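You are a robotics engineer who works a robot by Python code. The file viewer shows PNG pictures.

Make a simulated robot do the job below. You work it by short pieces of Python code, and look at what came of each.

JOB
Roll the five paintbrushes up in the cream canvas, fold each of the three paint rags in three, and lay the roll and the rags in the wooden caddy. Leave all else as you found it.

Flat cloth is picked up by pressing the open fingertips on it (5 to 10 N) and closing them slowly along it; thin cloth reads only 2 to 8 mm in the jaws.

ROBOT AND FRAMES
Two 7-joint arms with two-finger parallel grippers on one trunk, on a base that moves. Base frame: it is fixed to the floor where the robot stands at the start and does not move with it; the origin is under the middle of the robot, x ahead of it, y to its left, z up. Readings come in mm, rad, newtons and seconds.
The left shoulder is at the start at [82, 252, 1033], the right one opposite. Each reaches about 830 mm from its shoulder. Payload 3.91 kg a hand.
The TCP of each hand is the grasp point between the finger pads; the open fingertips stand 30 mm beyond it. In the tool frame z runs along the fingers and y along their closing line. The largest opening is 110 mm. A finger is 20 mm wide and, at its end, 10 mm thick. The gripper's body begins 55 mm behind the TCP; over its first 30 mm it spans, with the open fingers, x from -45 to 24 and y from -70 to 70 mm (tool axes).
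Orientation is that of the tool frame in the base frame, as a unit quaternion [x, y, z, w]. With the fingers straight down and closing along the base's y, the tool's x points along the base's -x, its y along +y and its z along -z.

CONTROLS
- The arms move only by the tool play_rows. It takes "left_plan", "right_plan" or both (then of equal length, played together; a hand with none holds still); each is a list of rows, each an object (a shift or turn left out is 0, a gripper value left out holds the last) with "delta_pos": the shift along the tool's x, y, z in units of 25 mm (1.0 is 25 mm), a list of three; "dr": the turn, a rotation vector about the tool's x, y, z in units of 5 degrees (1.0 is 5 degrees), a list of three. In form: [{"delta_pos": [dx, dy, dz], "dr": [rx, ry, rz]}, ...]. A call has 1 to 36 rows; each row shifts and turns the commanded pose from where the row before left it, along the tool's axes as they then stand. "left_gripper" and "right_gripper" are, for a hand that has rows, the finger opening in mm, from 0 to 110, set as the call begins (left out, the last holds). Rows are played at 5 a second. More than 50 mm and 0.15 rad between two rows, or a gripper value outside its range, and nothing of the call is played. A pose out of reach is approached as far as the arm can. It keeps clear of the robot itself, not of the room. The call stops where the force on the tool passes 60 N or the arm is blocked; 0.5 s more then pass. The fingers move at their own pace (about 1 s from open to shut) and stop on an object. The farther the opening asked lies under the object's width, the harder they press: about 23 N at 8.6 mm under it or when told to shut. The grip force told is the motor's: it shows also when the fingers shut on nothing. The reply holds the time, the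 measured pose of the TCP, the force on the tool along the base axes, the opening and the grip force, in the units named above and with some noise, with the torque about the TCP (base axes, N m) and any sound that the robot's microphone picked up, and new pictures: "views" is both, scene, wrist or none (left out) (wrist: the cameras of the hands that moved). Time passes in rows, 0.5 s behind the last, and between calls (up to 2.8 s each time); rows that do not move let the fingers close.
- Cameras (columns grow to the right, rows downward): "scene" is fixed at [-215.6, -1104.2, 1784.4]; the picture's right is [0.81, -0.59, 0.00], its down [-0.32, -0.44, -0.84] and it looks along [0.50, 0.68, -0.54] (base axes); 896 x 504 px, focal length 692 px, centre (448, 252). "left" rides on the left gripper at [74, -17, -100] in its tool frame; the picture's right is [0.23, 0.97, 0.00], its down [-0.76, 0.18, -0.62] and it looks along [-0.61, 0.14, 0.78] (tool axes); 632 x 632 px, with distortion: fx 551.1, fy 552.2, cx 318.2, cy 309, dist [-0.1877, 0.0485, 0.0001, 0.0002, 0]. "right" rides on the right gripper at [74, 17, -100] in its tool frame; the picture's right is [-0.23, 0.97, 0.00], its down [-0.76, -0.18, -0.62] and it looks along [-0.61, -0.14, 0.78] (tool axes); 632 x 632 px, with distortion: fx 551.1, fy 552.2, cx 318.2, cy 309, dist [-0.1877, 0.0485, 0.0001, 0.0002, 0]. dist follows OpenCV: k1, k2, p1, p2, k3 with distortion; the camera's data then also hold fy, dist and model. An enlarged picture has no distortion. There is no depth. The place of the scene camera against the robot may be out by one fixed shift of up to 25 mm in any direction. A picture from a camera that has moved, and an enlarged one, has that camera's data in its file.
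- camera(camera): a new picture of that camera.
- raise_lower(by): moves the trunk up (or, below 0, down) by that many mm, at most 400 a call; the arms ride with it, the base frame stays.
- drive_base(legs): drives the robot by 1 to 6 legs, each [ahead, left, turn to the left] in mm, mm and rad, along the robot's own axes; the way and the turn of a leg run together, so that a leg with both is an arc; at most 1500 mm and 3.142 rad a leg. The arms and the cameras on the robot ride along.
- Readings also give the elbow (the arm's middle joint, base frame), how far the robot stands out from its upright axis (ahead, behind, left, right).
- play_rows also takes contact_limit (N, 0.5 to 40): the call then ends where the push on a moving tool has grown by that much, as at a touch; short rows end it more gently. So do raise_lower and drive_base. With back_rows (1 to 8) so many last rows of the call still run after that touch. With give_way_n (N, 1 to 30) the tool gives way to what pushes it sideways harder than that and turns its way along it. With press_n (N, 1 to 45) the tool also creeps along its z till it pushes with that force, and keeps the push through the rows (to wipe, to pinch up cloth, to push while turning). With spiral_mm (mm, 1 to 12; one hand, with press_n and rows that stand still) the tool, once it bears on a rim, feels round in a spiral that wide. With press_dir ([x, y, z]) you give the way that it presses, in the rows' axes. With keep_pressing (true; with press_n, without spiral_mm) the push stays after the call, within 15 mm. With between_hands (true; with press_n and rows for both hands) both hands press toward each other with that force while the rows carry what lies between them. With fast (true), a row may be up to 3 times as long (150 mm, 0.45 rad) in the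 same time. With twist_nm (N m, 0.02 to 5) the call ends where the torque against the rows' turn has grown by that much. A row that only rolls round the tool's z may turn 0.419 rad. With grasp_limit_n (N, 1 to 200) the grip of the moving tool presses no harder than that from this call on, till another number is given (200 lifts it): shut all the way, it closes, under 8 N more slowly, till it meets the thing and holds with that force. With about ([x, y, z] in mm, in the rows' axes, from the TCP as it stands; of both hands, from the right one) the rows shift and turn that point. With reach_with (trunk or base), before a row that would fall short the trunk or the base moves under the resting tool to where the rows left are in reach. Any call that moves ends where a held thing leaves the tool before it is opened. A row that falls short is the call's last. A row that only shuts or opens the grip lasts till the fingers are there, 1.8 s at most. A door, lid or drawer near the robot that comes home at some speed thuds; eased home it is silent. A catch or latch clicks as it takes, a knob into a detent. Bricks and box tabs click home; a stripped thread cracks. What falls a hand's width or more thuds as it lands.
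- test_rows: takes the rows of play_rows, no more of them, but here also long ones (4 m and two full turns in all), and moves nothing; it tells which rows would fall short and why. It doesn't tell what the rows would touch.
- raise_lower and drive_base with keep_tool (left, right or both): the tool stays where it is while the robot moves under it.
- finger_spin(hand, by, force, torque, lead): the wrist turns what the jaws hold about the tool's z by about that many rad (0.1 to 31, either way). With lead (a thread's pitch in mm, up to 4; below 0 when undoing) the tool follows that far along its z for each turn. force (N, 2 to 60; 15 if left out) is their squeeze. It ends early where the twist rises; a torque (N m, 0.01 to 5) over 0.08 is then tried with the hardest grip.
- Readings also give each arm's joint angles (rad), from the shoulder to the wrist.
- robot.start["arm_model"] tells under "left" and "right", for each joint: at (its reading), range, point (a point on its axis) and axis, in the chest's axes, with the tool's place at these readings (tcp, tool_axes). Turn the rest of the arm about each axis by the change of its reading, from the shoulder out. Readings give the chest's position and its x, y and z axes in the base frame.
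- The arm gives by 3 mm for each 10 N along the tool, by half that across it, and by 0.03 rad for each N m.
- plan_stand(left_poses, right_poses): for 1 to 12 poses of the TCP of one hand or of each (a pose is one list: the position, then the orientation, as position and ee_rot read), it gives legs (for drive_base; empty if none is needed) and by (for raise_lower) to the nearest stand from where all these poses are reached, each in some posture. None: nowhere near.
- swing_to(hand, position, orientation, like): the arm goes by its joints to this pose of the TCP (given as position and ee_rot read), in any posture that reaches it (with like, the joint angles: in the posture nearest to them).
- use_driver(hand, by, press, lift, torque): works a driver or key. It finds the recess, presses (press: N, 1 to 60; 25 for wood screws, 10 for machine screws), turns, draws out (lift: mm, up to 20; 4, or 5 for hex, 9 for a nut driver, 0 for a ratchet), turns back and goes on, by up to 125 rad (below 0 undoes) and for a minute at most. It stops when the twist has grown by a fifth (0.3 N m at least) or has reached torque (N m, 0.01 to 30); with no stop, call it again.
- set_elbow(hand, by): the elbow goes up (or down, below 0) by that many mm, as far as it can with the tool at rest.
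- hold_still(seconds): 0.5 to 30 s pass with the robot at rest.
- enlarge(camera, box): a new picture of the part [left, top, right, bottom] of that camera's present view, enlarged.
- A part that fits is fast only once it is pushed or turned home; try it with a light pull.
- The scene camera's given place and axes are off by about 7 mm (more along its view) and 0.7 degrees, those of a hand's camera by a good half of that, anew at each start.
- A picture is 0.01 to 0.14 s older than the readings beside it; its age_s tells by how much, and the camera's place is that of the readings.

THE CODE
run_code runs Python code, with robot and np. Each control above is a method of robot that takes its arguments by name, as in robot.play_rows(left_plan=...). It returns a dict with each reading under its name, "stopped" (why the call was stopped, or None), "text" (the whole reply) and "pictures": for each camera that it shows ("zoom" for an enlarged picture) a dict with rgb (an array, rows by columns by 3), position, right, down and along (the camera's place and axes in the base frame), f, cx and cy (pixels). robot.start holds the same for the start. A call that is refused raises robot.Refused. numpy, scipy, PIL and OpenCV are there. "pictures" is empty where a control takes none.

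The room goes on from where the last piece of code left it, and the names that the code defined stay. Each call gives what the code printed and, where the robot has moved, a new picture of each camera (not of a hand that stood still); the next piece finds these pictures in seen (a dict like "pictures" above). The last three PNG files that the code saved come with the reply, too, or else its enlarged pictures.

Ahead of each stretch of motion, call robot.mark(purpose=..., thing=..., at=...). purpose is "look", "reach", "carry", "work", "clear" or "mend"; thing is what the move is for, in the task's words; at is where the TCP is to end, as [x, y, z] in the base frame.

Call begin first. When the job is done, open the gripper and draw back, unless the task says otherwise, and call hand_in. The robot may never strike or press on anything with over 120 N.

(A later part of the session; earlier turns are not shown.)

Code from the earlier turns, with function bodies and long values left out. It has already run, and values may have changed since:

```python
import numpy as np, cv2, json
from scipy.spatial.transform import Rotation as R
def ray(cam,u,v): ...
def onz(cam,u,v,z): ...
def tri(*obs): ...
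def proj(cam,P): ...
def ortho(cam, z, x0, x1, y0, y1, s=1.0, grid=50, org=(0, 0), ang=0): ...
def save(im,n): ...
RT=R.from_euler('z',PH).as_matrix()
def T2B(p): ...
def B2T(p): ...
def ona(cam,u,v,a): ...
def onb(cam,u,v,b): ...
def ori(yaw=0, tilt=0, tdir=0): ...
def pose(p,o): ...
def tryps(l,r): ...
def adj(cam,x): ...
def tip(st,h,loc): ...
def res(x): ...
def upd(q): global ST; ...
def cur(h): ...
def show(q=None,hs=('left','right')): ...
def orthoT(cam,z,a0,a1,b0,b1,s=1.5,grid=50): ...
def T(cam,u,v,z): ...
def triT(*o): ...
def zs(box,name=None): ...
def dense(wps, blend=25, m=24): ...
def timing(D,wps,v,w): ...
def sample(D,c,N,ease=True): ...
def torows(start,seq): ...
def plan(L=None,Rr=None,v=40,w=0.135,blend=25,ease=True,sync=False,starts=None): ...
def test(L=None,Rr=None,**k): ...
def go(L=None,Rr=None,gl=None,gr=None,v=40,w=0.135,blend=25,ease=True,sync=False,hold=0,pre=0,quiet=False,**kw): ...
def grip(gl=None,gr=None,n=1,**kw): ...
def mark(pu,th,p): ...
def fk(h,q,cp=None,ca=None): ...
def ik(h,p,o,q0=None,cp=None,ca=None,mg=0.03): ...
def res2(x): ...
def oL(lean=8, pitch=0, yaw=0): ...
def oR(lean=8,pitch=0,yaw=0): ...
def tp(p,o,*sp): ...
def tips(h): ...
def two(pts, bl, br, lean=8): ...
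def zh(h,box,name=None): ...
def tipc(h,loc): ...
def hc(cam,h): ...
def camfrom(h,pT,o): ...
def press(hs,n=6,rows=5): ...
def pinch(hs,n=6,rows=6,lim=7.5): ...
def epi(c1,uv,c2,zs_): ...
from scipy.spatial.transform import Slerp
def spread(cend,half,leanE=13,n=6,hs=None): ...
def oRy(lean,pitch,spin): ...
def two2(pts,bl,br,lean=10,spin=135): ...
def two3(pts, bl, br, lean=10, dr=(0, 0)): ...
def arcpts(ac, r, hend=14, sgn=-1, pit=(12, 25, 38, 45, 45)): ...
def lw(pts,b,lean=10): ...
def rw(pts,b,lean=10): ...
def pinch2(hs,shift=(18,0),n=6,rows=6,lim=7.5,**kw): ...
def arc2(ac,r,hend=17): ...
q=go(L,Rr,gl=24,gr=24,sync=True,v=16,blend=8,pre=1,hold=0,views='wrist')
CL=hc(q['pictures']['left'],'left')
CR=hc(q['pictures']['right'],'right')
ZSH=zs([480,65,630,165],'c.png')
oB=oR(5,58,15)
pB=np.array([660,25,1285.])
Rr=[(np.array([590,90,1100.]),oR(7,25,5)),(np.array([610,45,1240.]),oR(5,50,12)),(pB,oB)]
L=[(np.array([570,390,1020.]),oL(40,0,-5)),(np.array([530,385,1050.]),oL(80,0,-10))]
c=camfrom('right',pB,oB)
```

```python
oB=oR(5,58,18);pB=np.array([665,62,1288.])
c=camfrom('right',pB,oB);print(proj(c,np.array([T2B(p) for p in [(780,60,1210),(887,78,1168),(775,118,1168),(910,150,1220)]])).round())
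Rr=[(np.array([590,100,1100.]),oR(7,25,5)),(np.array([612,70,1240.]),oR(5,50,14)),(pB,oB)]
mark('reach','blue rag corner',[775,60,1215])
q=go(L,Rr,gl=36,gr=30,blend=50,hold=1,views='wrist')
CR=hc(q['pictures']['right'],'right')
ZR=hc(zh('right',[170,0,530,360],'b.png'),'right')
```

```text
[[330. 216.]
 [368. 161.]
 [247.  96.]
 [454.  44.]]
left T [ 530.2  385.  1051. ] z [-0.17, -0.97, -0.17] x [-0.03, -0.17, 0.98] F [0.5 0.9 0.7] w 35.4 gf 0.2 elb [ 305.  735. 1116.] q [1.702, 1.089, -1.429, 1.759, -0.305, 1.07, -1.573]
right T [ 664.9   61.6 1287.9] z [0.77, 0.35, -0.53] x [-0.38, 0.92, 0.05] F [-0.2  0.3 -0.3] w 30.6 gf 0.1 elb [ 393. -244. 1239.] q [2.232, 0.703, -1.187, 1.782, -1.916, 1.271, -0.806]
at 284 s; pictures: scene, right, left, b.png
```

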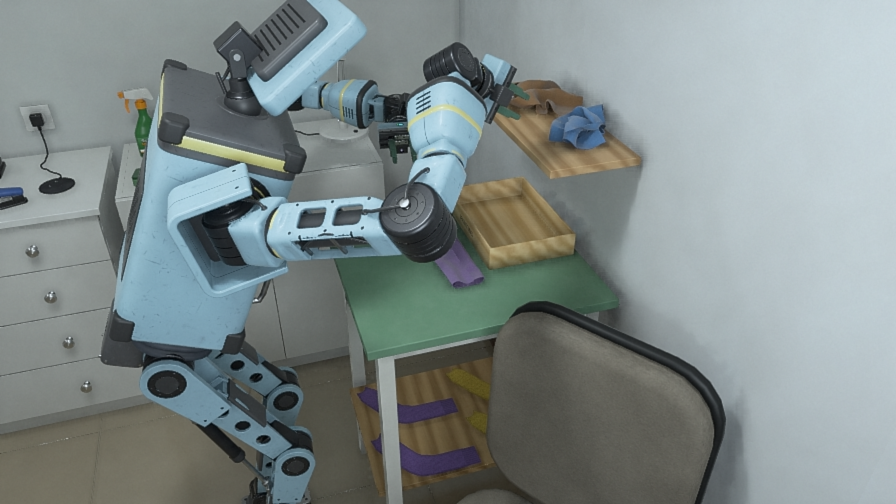

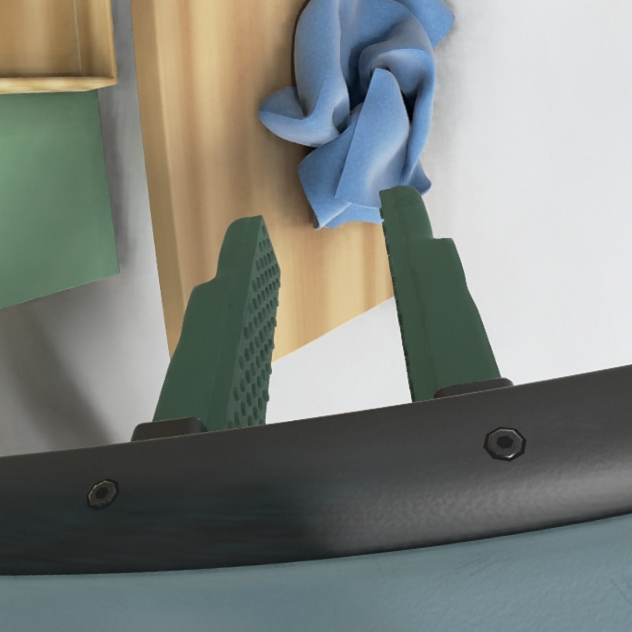

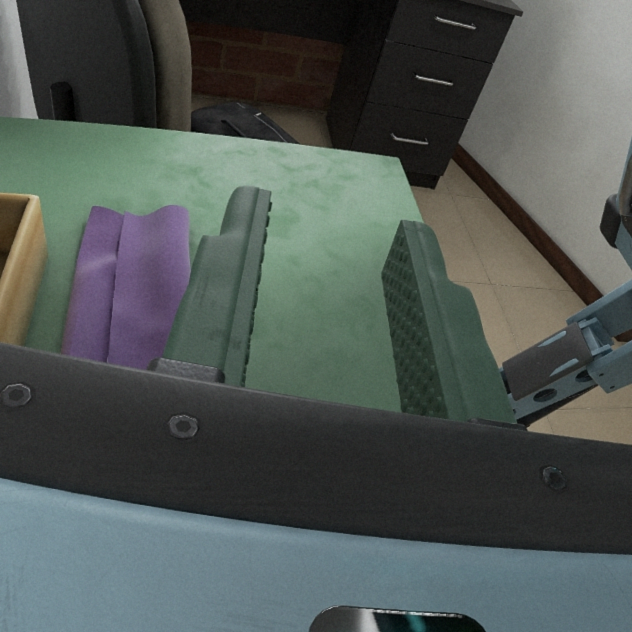

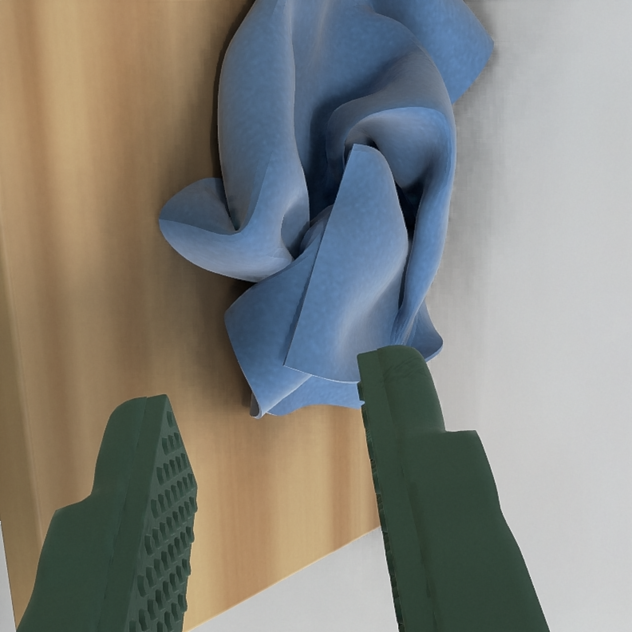

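```python
ZB=zs([545,95,615,155],'a.png')
Z2=hc(zh('right',[280,100,440,260],'b.png'),'right')
print('c4',triT((ZB,322,314),(ZR,284,365)))
print('c5',triT((ZB,346,188),(ZR,355,145)))
print('loop',triT((ZB,306,368),(ZR,253,412)),triT((ZB,311,320),(ZR,225,316)))
print('c1',triT((ZB,185,380),(ZR,222,180)),triT((ZB,212,240),(ZR,160,222)))
for uv in [(380,292),(440,277),(500,256)]:
    o,d=ray(ZB,*uv)
    print(uv,[(B2T(o+d*(z-o[2])/d[2]).round().tolist(),proj(ZR,o+d*(z-o[2])/d[2])[0].round().tolist()) for z in (1205,1210,1215,1220)])
```

```text
c4 (array([ 784.4,   67.8, 1206.8]), [1.1, 1.1])
c5 (array([ 820.4,  128.6, 1211.2]), [1.1, 1.1])
loop (array([ 775.2,   55. , 1200.1]), [2.0, 2.0]) (array([ 785.6,   82.3, 1193.3]), [5.5, 5.5])
c1 (array([ 781.8,  119.3, 1177.4]), [11.0, 11.0]) (array([ 764.6,  108.4, 1199.9]), [13.5, 13.5])
(380, 292) [([804.0, 78.0, 1205.0], [311.0, 325.0]), ([798.0, 67.0, 1210.0], [315.0, 363.0]), ([792.0, 56.0, 1215.0], [320.0, 402.0]), ([786.0, 46.0, 1220.0], [325.0, 441.0])]
(440, 277) [([822.0, 82.0, 1205.0], [341.0, 307.0]), ([816.0, 71.0, 1210.0], [345.0, 343.0]), ([810.0, 60.0, 1215.0], [350.0, 380.0]), ([804.0, 50.0, 1220.0], [355.0, 418.0])]
(500, 256) [([843.0, 89.0, 1205.0], [371.0, 280.0]), ([836.0, 78.0, 1210.0], [375.0, 314.0]), ([830.0, 68.0, 1215.0], [380.0, 349.0]), ([824.0, 57.0, 1220.0], [385.0, 385.0])]
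at 284 s; pictures: a.png, b.png
```

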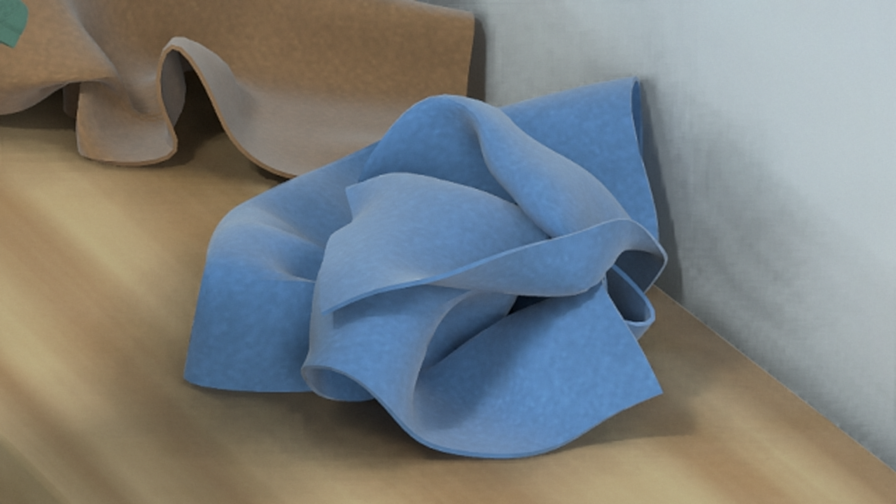

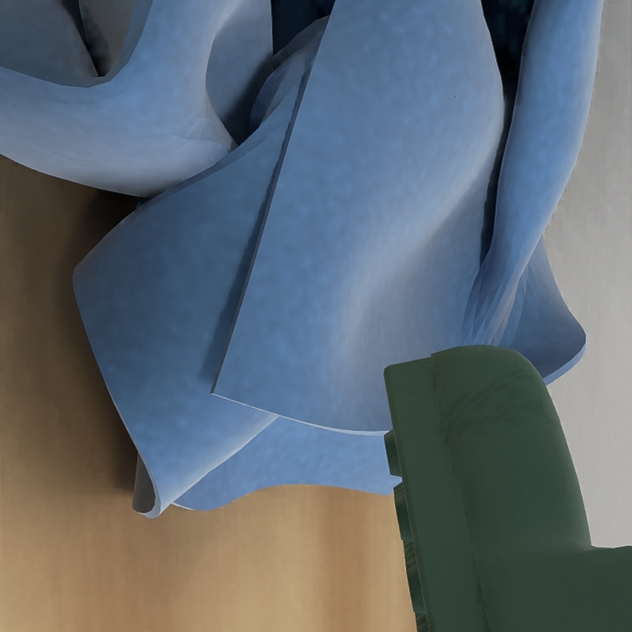

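```python
def oZX(zT,xT):
    z=np.array(zT,float);z/=np.linalg.norm(z);x=np.array(xT,float);x-=z*(x@z);x/=np.linalg.norm(x)
    return R.from_matrix(RT@np.stack([x,np.cross(z,x),z],1))
def hd(h,el=0): 
    h=np.radians(h);e=np.radians(el);return np.array([np.cos(h)*np.cos(e),np.sin(h)*np.cos(e),np.sin(e)])
oG=oZX(hd(62,-30),hd(-28,8));M=RT.T@oG.as_matrix()
G=np.array([811,61,1215.])
pre=G-85*M[:,2]
omid=oZX(hd(45,-32),[0,0,1])
Rr=[(np.array([705,20,1280.]),omid),(pre,oG)]
test(None,Rr)
test(None,Rr+[(G-12*M[:,2],oG)])
print(pre, pre-100*M[:,2]+109*M[:,0], proj(camfrom('right',pre,oG),T2B(G)))
```

```text
every row is in reach
every row is in reach
[ 776.44   -4.   1257.5 ] [ 834.41 -125.44 1318.91] [[324.42 153.91]]
at 284 s; pictures: scene
```

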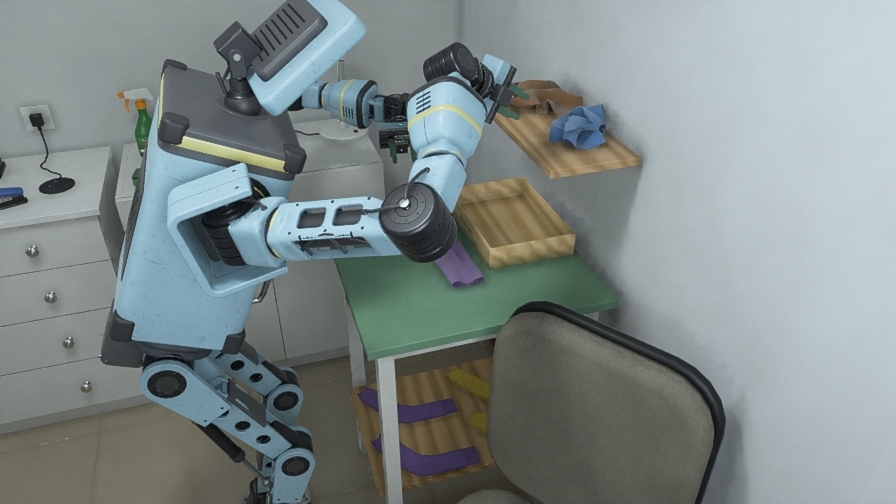

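```python
mark('reach','blue rag corner',G)
q=go(None,Rr,gr=24,blend=40,w=0.145,hold=1,views='wrist')
CR2=hc(q['pictures']['right'],'right')
ZR2=hc(zh('right',[190,20,470,300],'b.png'),'right')
print(proj(ZR2,np.array([T2B(p) for p in [G,(784.4,67.8,1206.8),(828,62,1218)]])).round())
```

```text
right T [ 776.4   -4.1 1258. ] z [0.41, 0.77, -0.5] x [0.9, -0.41, 0.11] F [ 0.3 -0.4 -1. ] w 23.5 gf 0.1 elb [ 431. -192. 1204.] q [2.073, 0.513, -0.942, 0.866, -1.271, 1.318, 0.742]
[[306. 316.]
 [379. 457.]
 [254. 219.]]
at 288 s; pictures: scene, right, b.png
```

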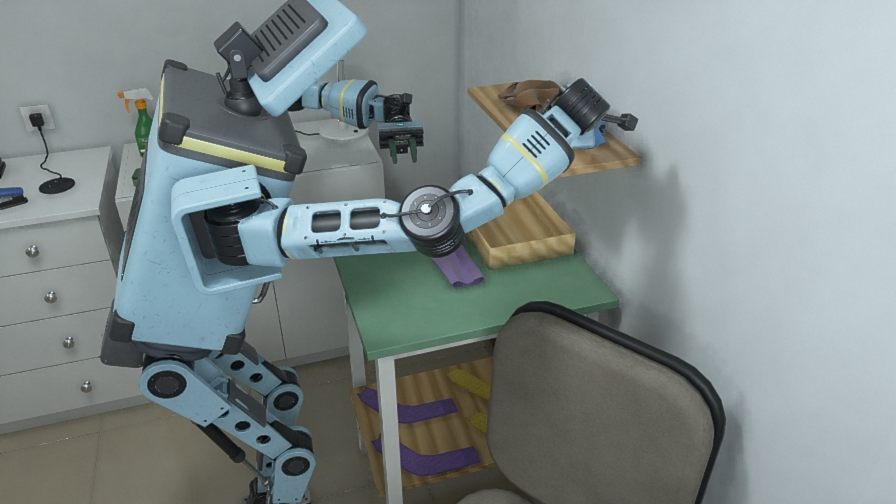

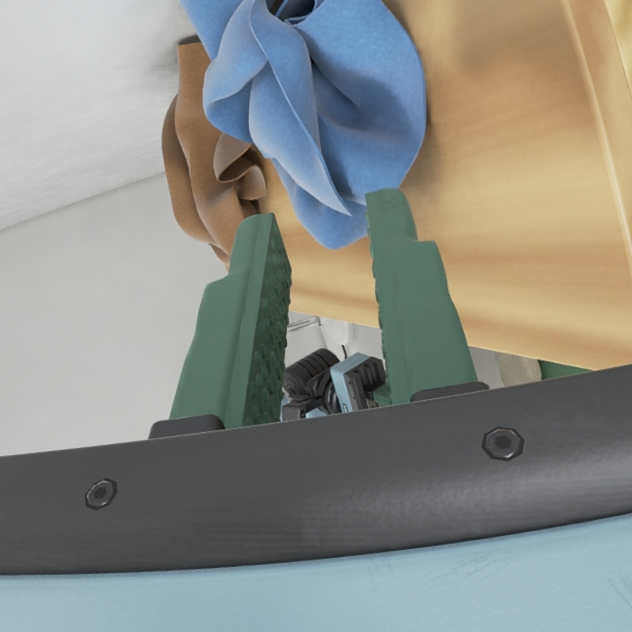

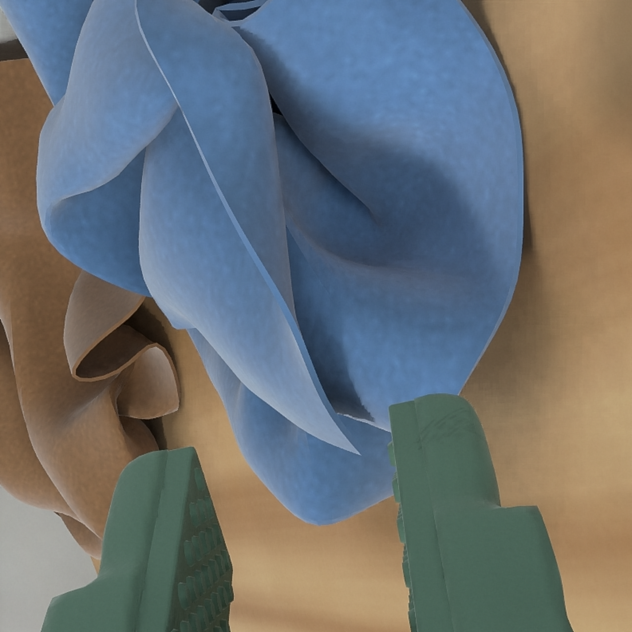

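```python
def curvetri(c1,uv,c2,poly):
    o,d=ray(c1,*uv);best=None
    poly=np.array(poly,float)
    for i in range(len(poly)-1):
        for t in np.linspace(0,1,21):
            w=poly[i]*(1-t)+poly[i+1]*t
            p,r=tri((c1,*uv),(c2,*w))
            if best is None or sum(r)<best[0]: best=(sum(r),p,w)
    return B2T(best[1]).round(1),best[2].round()
c4,r=triT((Z2,212,393),(ZR2,360,454));print(c4,r,triT((Z2,212,393),(ZR2,360,454),(ZB,322,314)))
hem=[(360,454),(325,400),(300,335),(268,275),(235,222),(205,160),(180,105)]
p,o=cur('right');M=RT.T@o.as_matrix()
print(((c4-p)@M).round(1))
for uv in [(275,415),(330,430),(385,433)]:
    P,w=curvetri(Z2,uv,ZR2,hem);print(P,w,((P-p)@M).round(1),np.linalg.norm(P-c4).round(1))
for uv in [(245,290),(285,150)]:
    P,w=curvetri(Z2,uv,ZR2,[(360,454),(300,425),(245,385),(195,330),(172,325)]);print('hem1',P,w,((P-p)@M).round(1),np.linalg.norm(P-c4).round(1))
```

```text
[ 785.4   68.4 1208.7] [1.3, 1.3] (array([ 784.9,   68.4, 1207.6]), [0.7, 2.4, 2.1])
[-27.    5.5  83.8]
[ 790.7   64.5 1213.1] [346. 432.] [-20.1   3.   80.7] 7.9
[ 798.3   61.7 1216.4] [322. 394.] [-11.7   0.6  80.1] 16.4
[ 809.5   59.8 1218. ] [297. 329.] [-0.6 -1.2 82.4] 27.2
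hem1 [ 790.1   79.9 1209.7] [327. 438.] [-27.4  -1.6  94. ] 12.5
hem1 [ 798.5   96.2 1210.8] [275. 407.] [-26.4 -11.6 109.3] 30.8
at 288 s; pictures: none, as the robot has not moved
```

```python
for uv in [(275,418),(220,463)]:
    P,w=curvetri(Z2,uv,ZR2,[(330,408),(340,412),(390,428),(440,440)]);print(P,w,((P-p)@M).round(1))
for uv in [(430,345),(445,318),(480,295)]:
    o_,d_=ray(ZB,*uv)
    print(uv,[(B2T(o_+d_*(z-o_[2])/d_[2]).round().tolist(),proj(ZR2,o_+d_*(z-o_[2])/d_[2])[0].round().tolist(),proj(Z2,o_+d_*(z-o_[2])/d_[2])[0].round().tolist()) for z in (1190,1197,1204)])
```

```text
[ 793.2   63.8 1211.6] [350. 415.] [-17.7   4.4  82. ]
[ 788.2   58.5 1206.1] [400. 430.] [-20.6  12.3  78.6]
(430, 345) [([819.0, 76.0, 1190.0], [378.0, 252.0], [241.0, 300.0]), ([810.0, 62.0, 1197.0], [396.0, 290.0], [255.0, 413.0]), ([802.0, 47.0, 1204.0], [418.0, 334.0], [269.0, 530.0])]
(445, 318) [([830.0, 90.0, 1190.0], [327.0, 211.0], [281.0, 194.0]), ([822.0, 75.0, 1197.0], [342.0, 245.0], [294.0, 304.0]), ([813.0, 61.0, 1204.0], [359.0, 284.0], [308.0, 419.0])]
(480, 295) [([845.0, 100.0, 1190.0], [281.0, 149.0], [333.0, 115.0]), ([836.0, 86.0, 1197.0], [293.0, 179.0], [347.0, 222.0]), ([828.0, 71.0, 1204.0], [307.0, 214.0], [361.0, 332.0])]
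at 288 s; pictures: none, as the robot has not moved
```

```python
tgt=p+M@np.array([3.5,-5,68.5]);mid=p+M@np.array([3.5,-3,45])
mark('reach','blue rag corner',tgt)
q=go(None,[(mid,o),(tgt,o,12)],v=22,quiet=True)
q=grip(gr=0,n=4,grasp_limit_n=20,views='wrist')
ZR2=hc(zh('right',[190,60,470,340],'b.png'),'right')
```

```text
right T [ 808.3   49.4 1228. ] z [0.41, 0.77, -0.5] x [0.9, -0.41, 0.11] F [ 0.5 -0.3 -1. ] w 2.0 gf 22.7 elb [ 451. -143. 1203.] q [2.065, 0.358, -0.969, 0.702, -1.3, 1.244, 0.675]
at 291 s; pictures: scene, right, b.png
```

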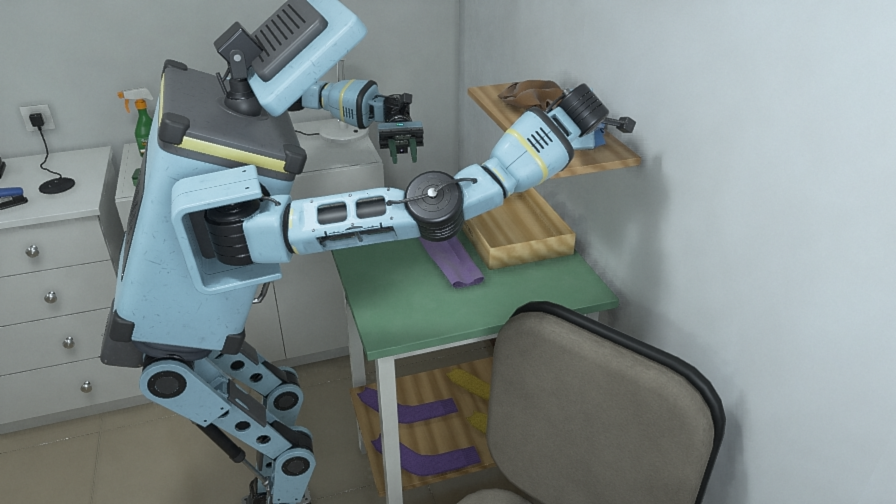

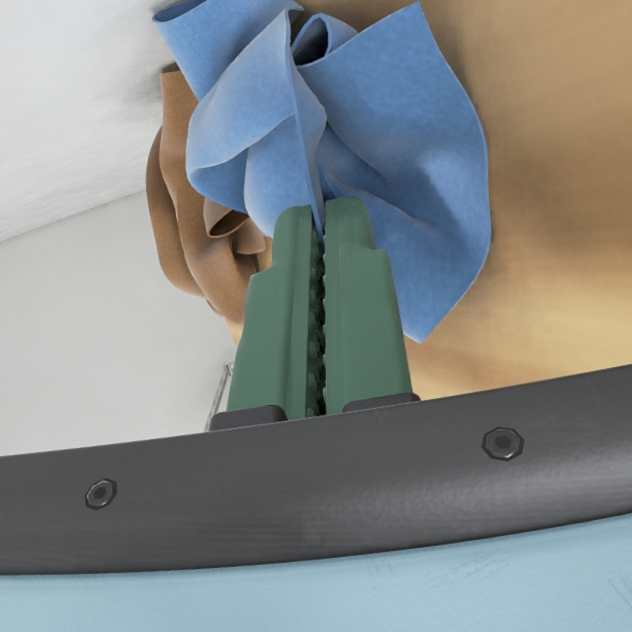

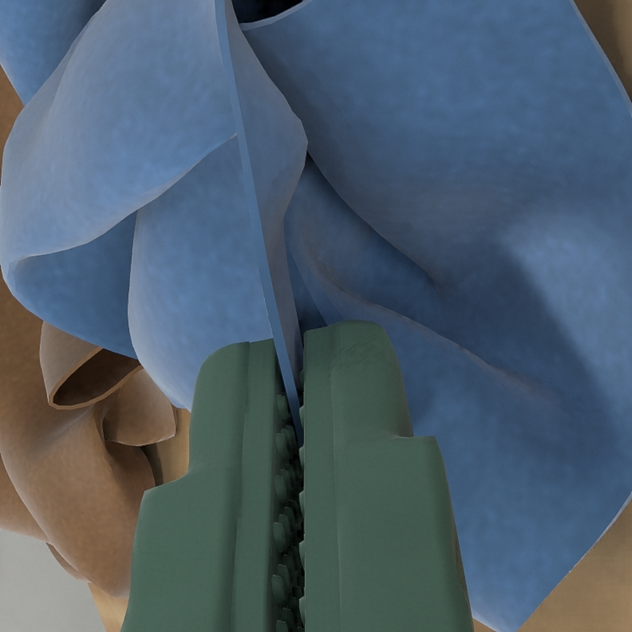

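```python
oE=oR(20)
sl=Slerp([0,1],R.concatenate([o,oE]))
Rr=[(np.array([795,45,1290.]),sl(0.1)),(np.array([725,55,1370.]),sl(0.35)),(np.array([620,105,1335.]),sl(0.7)),tp((500,160,1215),oE)]
test(None,Rr)
mark('carry','blue rag',Rr[-1][0])
q=go(None,Rr,v=30,blend=50,hold=8,views='wrist')
CR=hc(q['pictures']['right'],'right')
CL=hc(robot.camera(camera='left')['pictures']['left'],'left');save(CL['rgb'],'a.png')
```

```text
right hand would fall short: row 3, 5 (row 3: the arm is stretched; short by 8.0 mm and 0.035 rad; another posture of the arm reaches the last pose; with reach_with the robot looks for a place from which the rows are in reach)
right T [ 774.8   47.6 1309.1] z [0.28, 0.78, -0.56] x [0.95, -0.16, 0.27] F [ 0.6 -0.5 -1. ] w 2.0 gf 23.2 elb [ 439.  -78. 1293.] q [2.339, 0.155, -0.922, 0.199, -1.318, 1.564, 0.25]
at 293 s; pictures: scene, right, a.png
```

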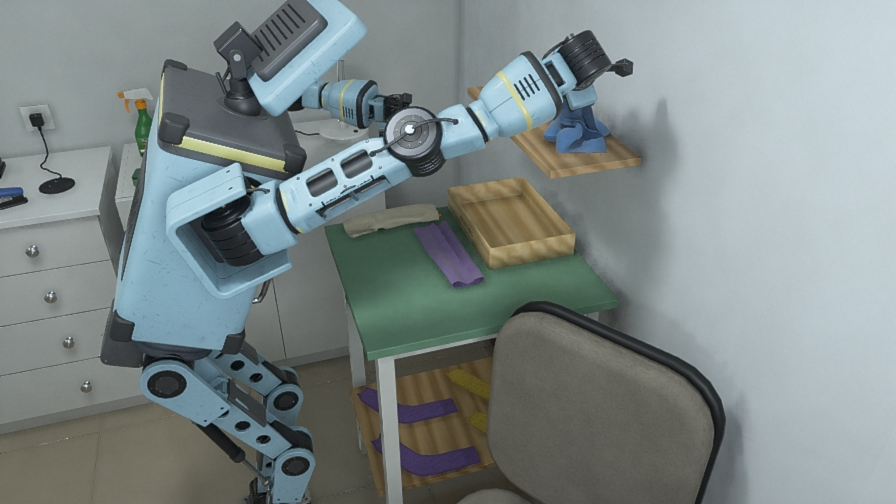

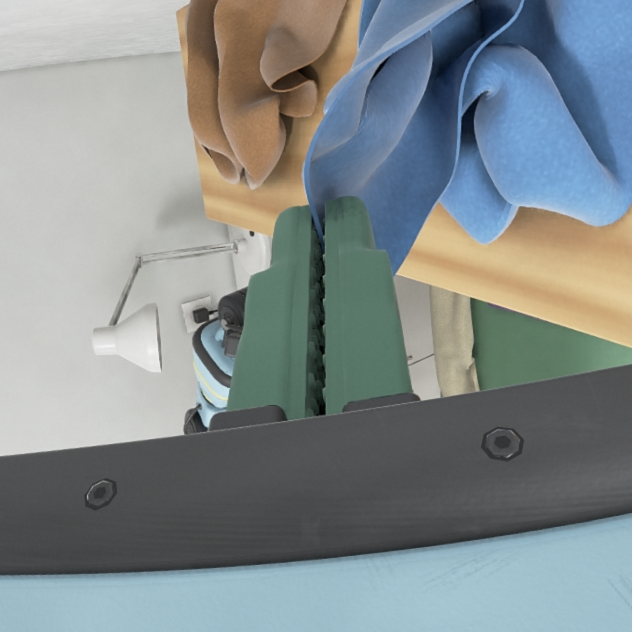

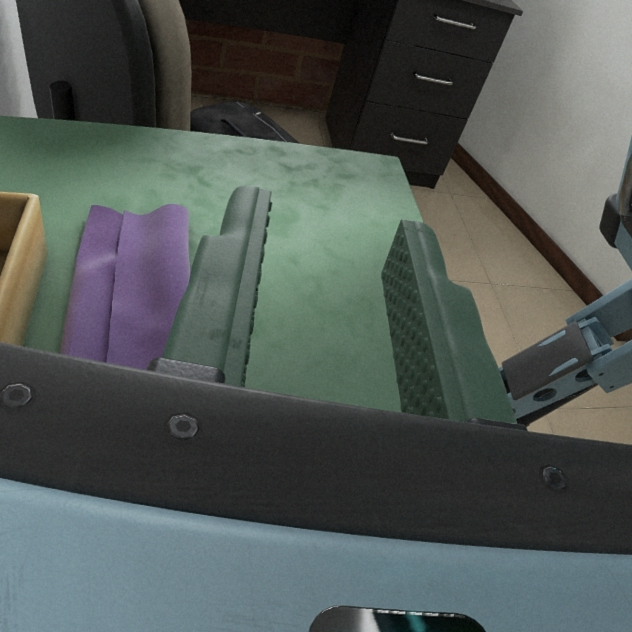

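```python
p,o=cur('right')
sl=Slerp([0,1],R.concatenate([o,oE]))
Rr=[(np.array([700,55,1325.]),sl(0.1)),(np.array([610,95,1320.]),sl(0.45)),tp((500,160,1215),oE)]
r=robot.test_rows(**plan(None,Rr,v=30,blend=50))['text'];print(r)
if 'every row' in r:
    q=go(None,Rr,v=30,blend=50,hold=8,views='wrist')
    CR=hc(q['pictures']['right'],'right')
    CL=hc(robot.camera(camera='left')['pictures']['left'],'left');save(CL['rgb'],'a.png')
```

```text
every row is in reach
right T [ 499.9  148.7 1242. ] z [0.0, 0.35, -0.94] x [-0.0, 0.94, 0.35] F [ 0.2 -0.3 -1. ] w 2.0 gf 23.0 elb [ 429. -170. 1258.] q [2.257, 0.447, -1.105, 1.7, -1.162, 1.745, -0.143]
at 298 s; pictures: scene, right, a.png
```

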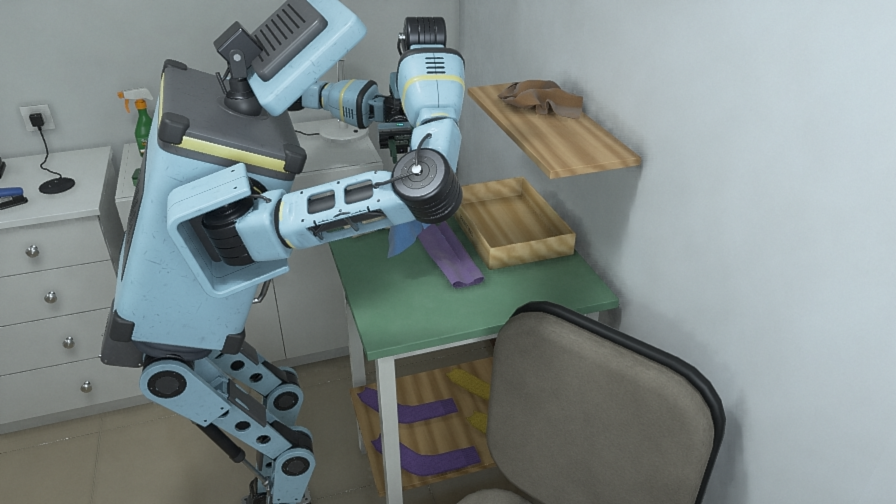

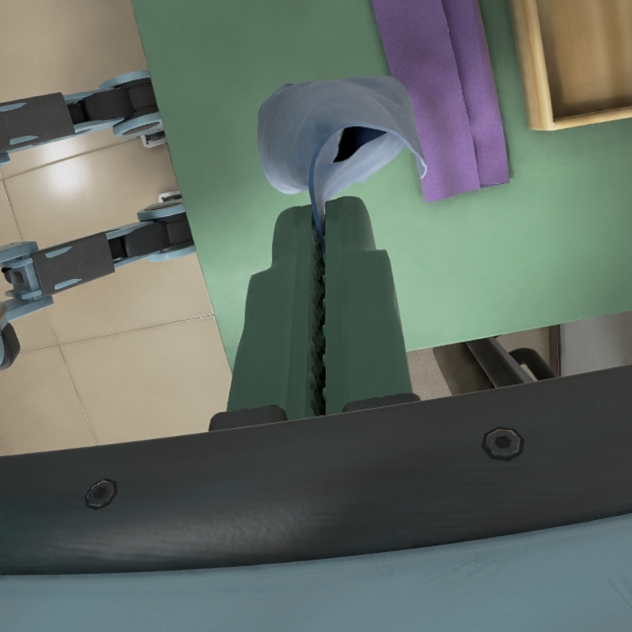

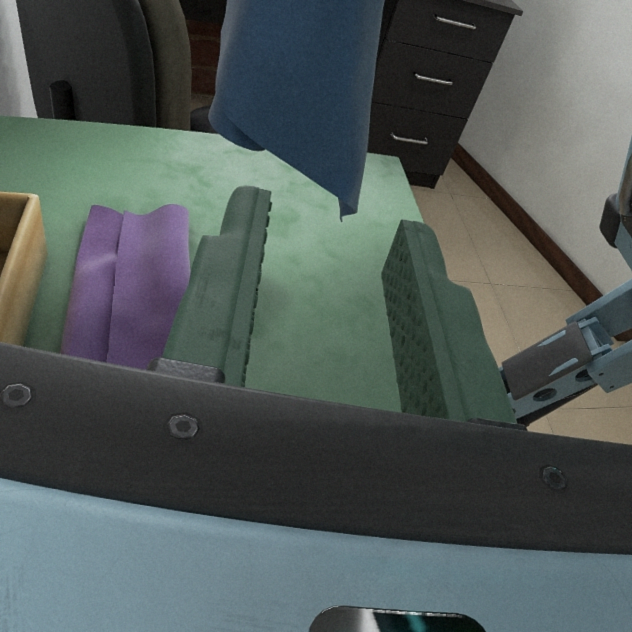

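```python
ZR=hc(zh('right',[240,50,450,260],'a.png'),'right')
ZL=hc(zh('left',[170,0,410,240],'b.png'),'left')
ZS=zs([360,200,460,270],'c.png')
print(tips('right'))
```

```text
[ 500.04  159.07 1213.85]
at 302 s; pictures: a.png, b.png, c.png
```

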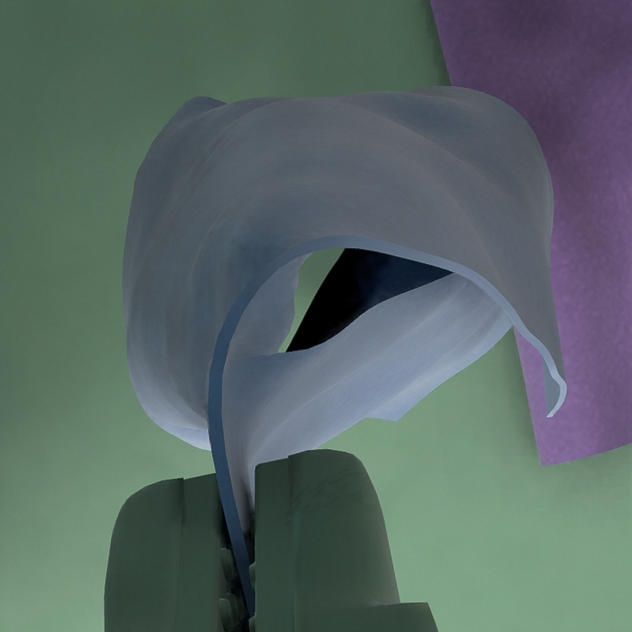

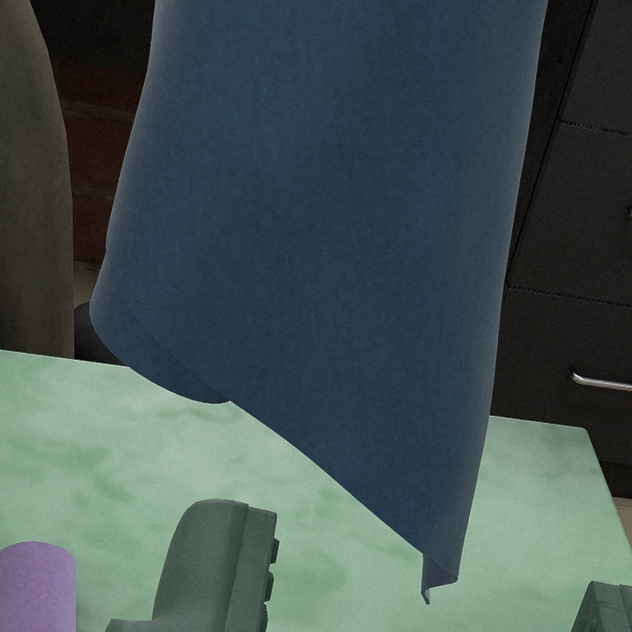

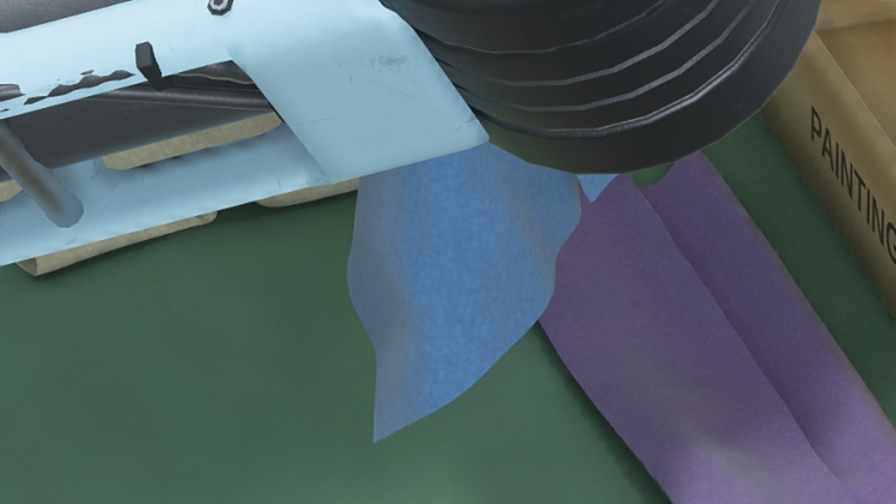

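```python
A,r=triT((ZR,550,415),(ZS,592,203));print(A,r,np.linalg.norm(A-tips('right')))
print('D',triT((ZL,428,603),(ZS,375,441)))
for uv in [(565,385),(520,320),(450,265)]:
    print(uv,[T(ZR,*uv,z).tolist() for z in (1000,1050,1100)])
print('bottom edge',[T(ZR,*uv,975).tolist() for uv in [(552,230),(540,150),(480,92),(350,95)]])
```

```text
[536.  141.7 985.8] [14.6, 14.6] 231.52518301752326
D (array([458.7, 173.1, 892.4]), [0.1, 0.1])
(565, 385) [[553.3, 145.8, 1000.0], [548.0, 151.1, 1050.0], [542.8, 156.5, 1100.0]]
(520, 320) [[545.8, 161.7, 1000.0], [541.5, 164.8, 1050.0], [537.3, 168.0, 1100.0]]
(450, 265) [[532.7, 176.4, 1000.0], [530.3, 177.5, 1050.0], [527.9, 178.6, 1100.0]]
bottom edge [[558.2, 178.4, 975.0], [558.2, 196.1, 975.0], [547.0, 211.1, 975.0], [518.2, 216.9, 975.0]]
at 302 s; pictures: none, as the robot has not moved
```

```python
def spinpath(p1,lean1,s0,s1,n=4):
    p0=tips('right');out=[]
    for t in np.linspace(0,1,n+1)[1:]:
        out.append(tp(p0+(np.array(p1,float)-p0)*t,oRy(20+(lean1-20)*t,0,s0+(s1-s0)*t)))
    return out
for s in (150,160,170,-160,-170):
    for ln in (10,):
        print(s,ln);test(None,spinpath((540,150,1214),ln,0,s),w=0.145)
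```

```text
150 10
every row is in reach
160 10
every row is in reach
170 10
right hand would fall short: row 21, 22 (row 21: joint 6, 7 at its end (1 is at the shoulder); short by 2.0 mm and 0.122 rad; another posture of the arm reaches the last pose; with reach_with the robot looks for a place from which the rows are in reach)
-160 10
every row is in reach
-170 10
every row is in reach
at 303 s; pictures: scene
```

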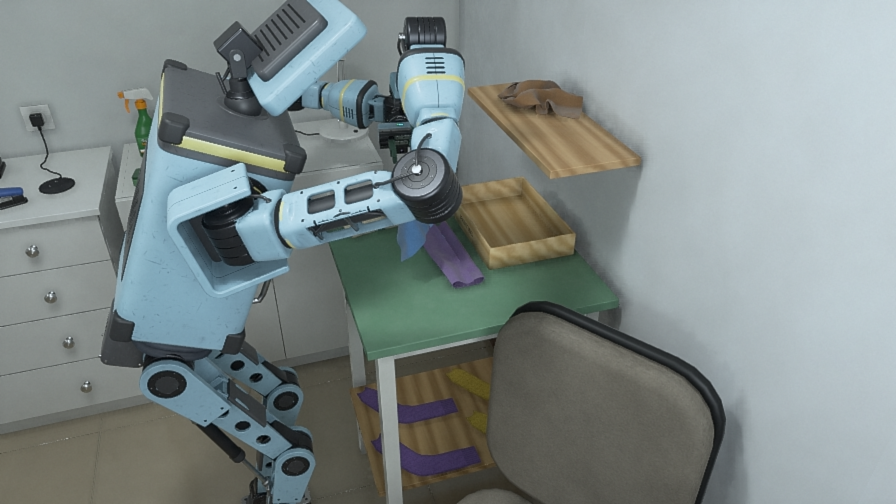

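```python
ims=[]
for i in range(4):
    c=robot.camera(camera='right')['pictures']['right'];ims.append(c['rgb'][30:260,210:480]);
    q=robot.hold_still(seconds=0.7)
save(np.vstack([np.hstack(ims[:2]),np.hstack(ims[2:])]),'a.png')
ZR=hc(zh('right',[240,50,450,260],'b.png'),'right')
CL=hc(robot.camera(camera='left')['pictures']['left'],'left');save(CL['rgb'],'c.png')
```

```text
at 306 s; pictures: scene, a.png, b.png, c.png
```

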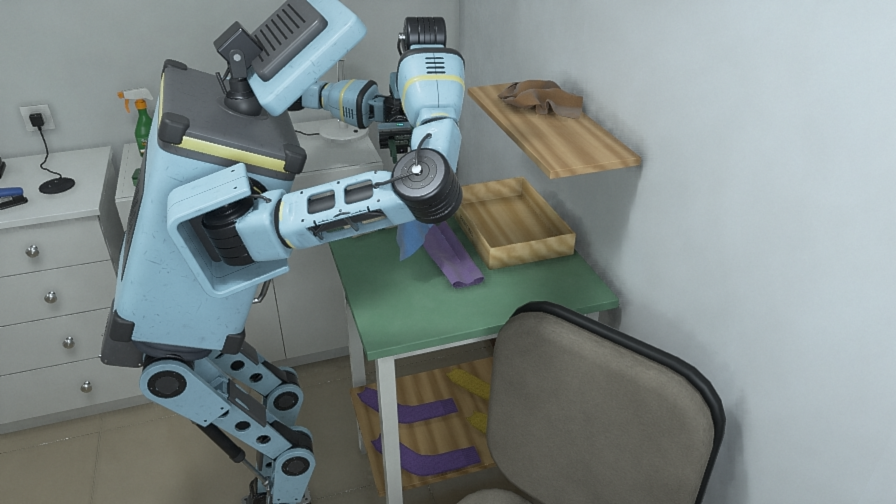

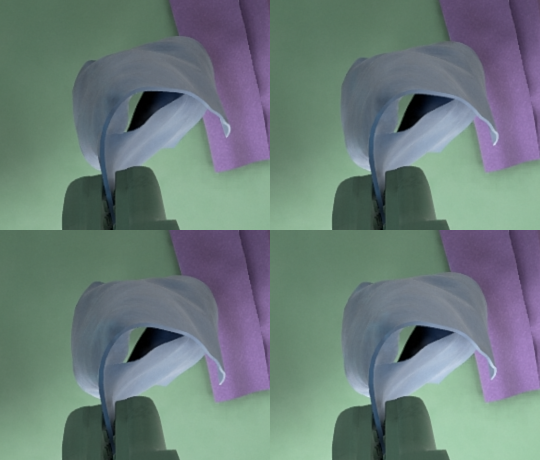

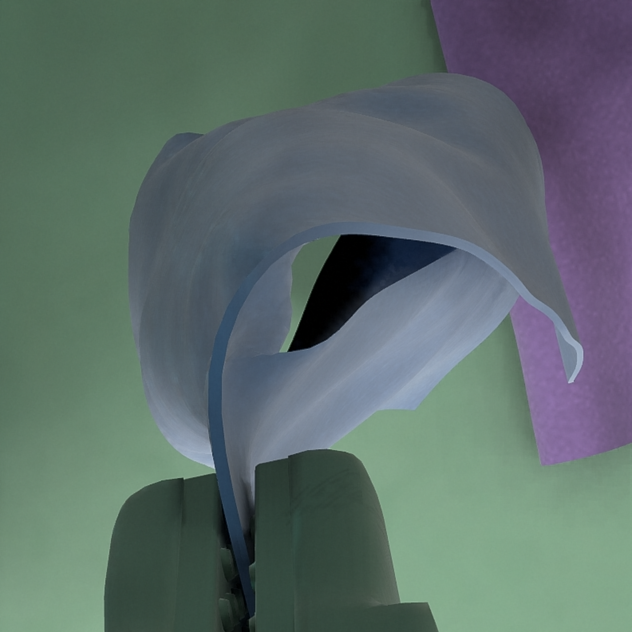

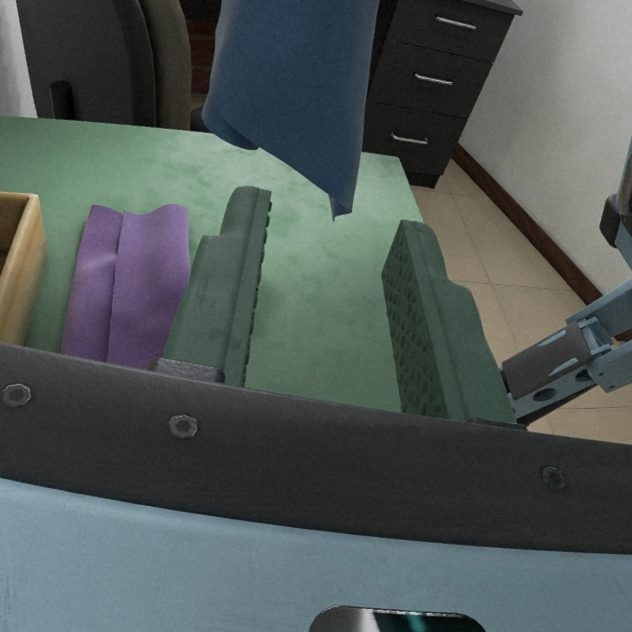

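```python
Rr=spinpath((545,150,1214),10,0,150)
mark('work','blue rag: turn its corner to the left hand',Rr[-1][0])
q=go(None,Rr,w=0.12,hold=4,quiet=False)
q=robot.hold_still(seconds=2.5)
ZR=hc(zh('right',[150,0,500,350],'a.png'),'right')
CL=hc(robot.camera(camera='left')['pictures']['left'],'left');save(CL['rgb'],'c.png')
```

```text
right T [ 544.5  145.6 1243.3] z [-0.0, 0.17, -0.99] x [-0.5, -0.85, -0.15] F [-0.3  0.5 -0.8] w 2.0 gf 22.8 elb [ 433. -134. 1283.] q [2.339, 0.339, -1.23, 1.454, -1.208, 1.88, -2.916]
at 314 s; pictures: scene, right, a.png, c.png
```

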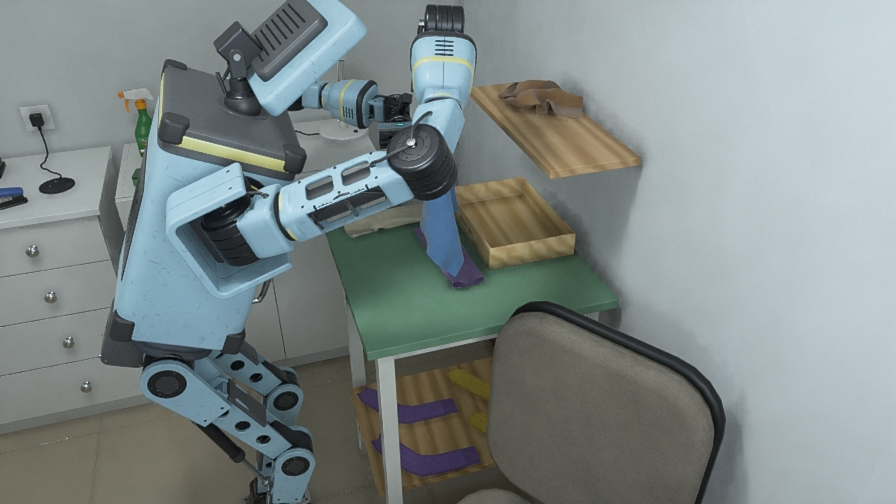

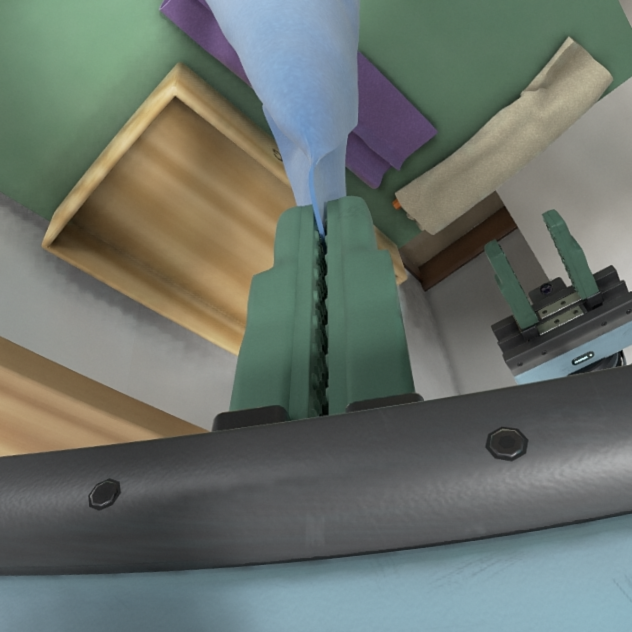

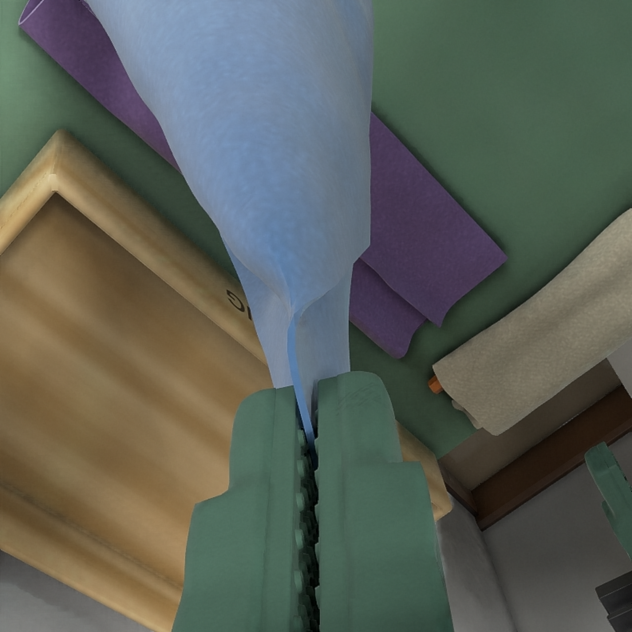

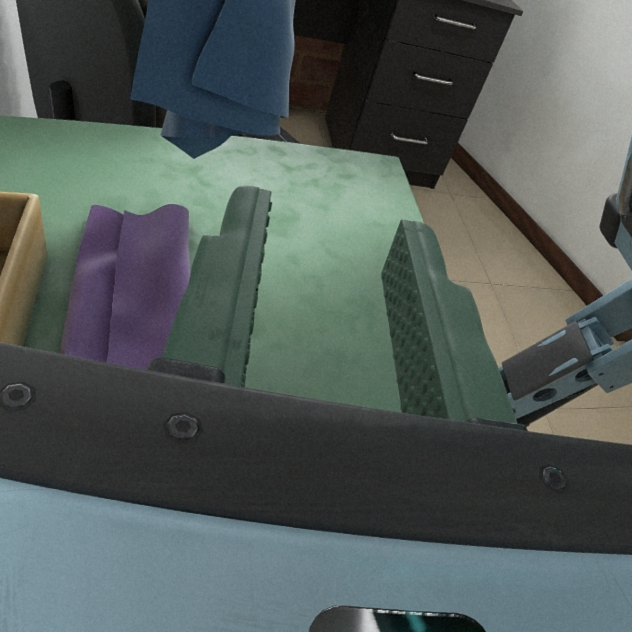

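```python
ZL=hc(zh('left',[110,0,310,200],'a.png'),'left')
ZS=zs([390,180,490,290],'c.png')
CR=hc(robot.camera(camera='right')['pictures']['right'],'right')
for uv in [(193,85),(132,98),(288,117)]:
    print(uv,[onb(CL,*uv,b).round().tolist() for b in (200,180,160,140)])
```

```text
(193, 85) [[565.0, 200.0, 1003.0], [565.0, 180.0, 992.0], [565.0, 160.0, 982.0], [565.0, 140.0, 971.0]]
(132, 98) [[595.0, 200.0, 992.0], [598.0, 180.0, 981.0], [600.0, 160.0, 969.0], [602.0, 140.0, 958.0]]
(288, 117) [[513.0, 200.0, 991.0], [509.0, 180.0, 979.0], [505.0, 160.0, 968.0], [501.0, 140.0, 957.0]]
at 314 s; pictures: a.png, c.png
```

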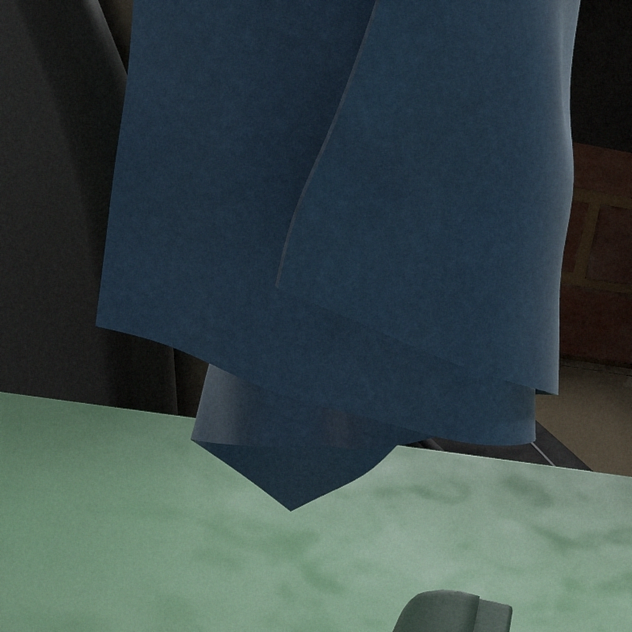

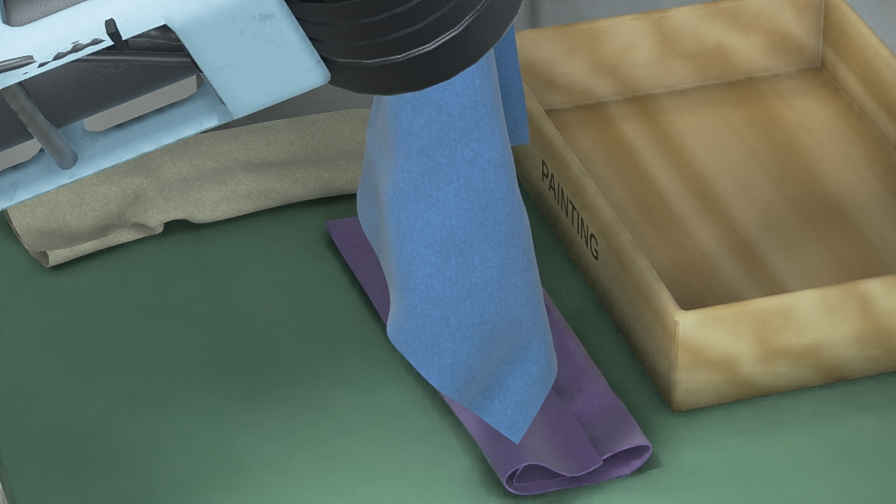

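```python
Bc,r=triT((ZL,97,324),(ZS,528,143));print('rear',Bc,r,np.linalg.norm(Bc-tips('right')))
print('D',triT((ZL,291,511),(ZS,517,443)))
oV=oL(80,0,-38);M=RT.T@oV.as_matrix()
pv=np.array([565,190,1000.])-120*M[:,2]+[0,0,10]
print(pv,pv-190*M[:,2],pv-100*M[:,2]+109*M[:,0])
test([(pv,oV)])
```

```text
rear [598.6 191.6 987.2] [2.2, 2.2] 236.46718320532395
D (array([561. ,  91.3, 882.4]), [1.7, 1.7])
[ 637.76  283.12 1030.84] [ 752.96  430.57 1063.83] [ 686.73  345.81 1155.55]
every row is in reach
at 314 s; pictures: scene
```

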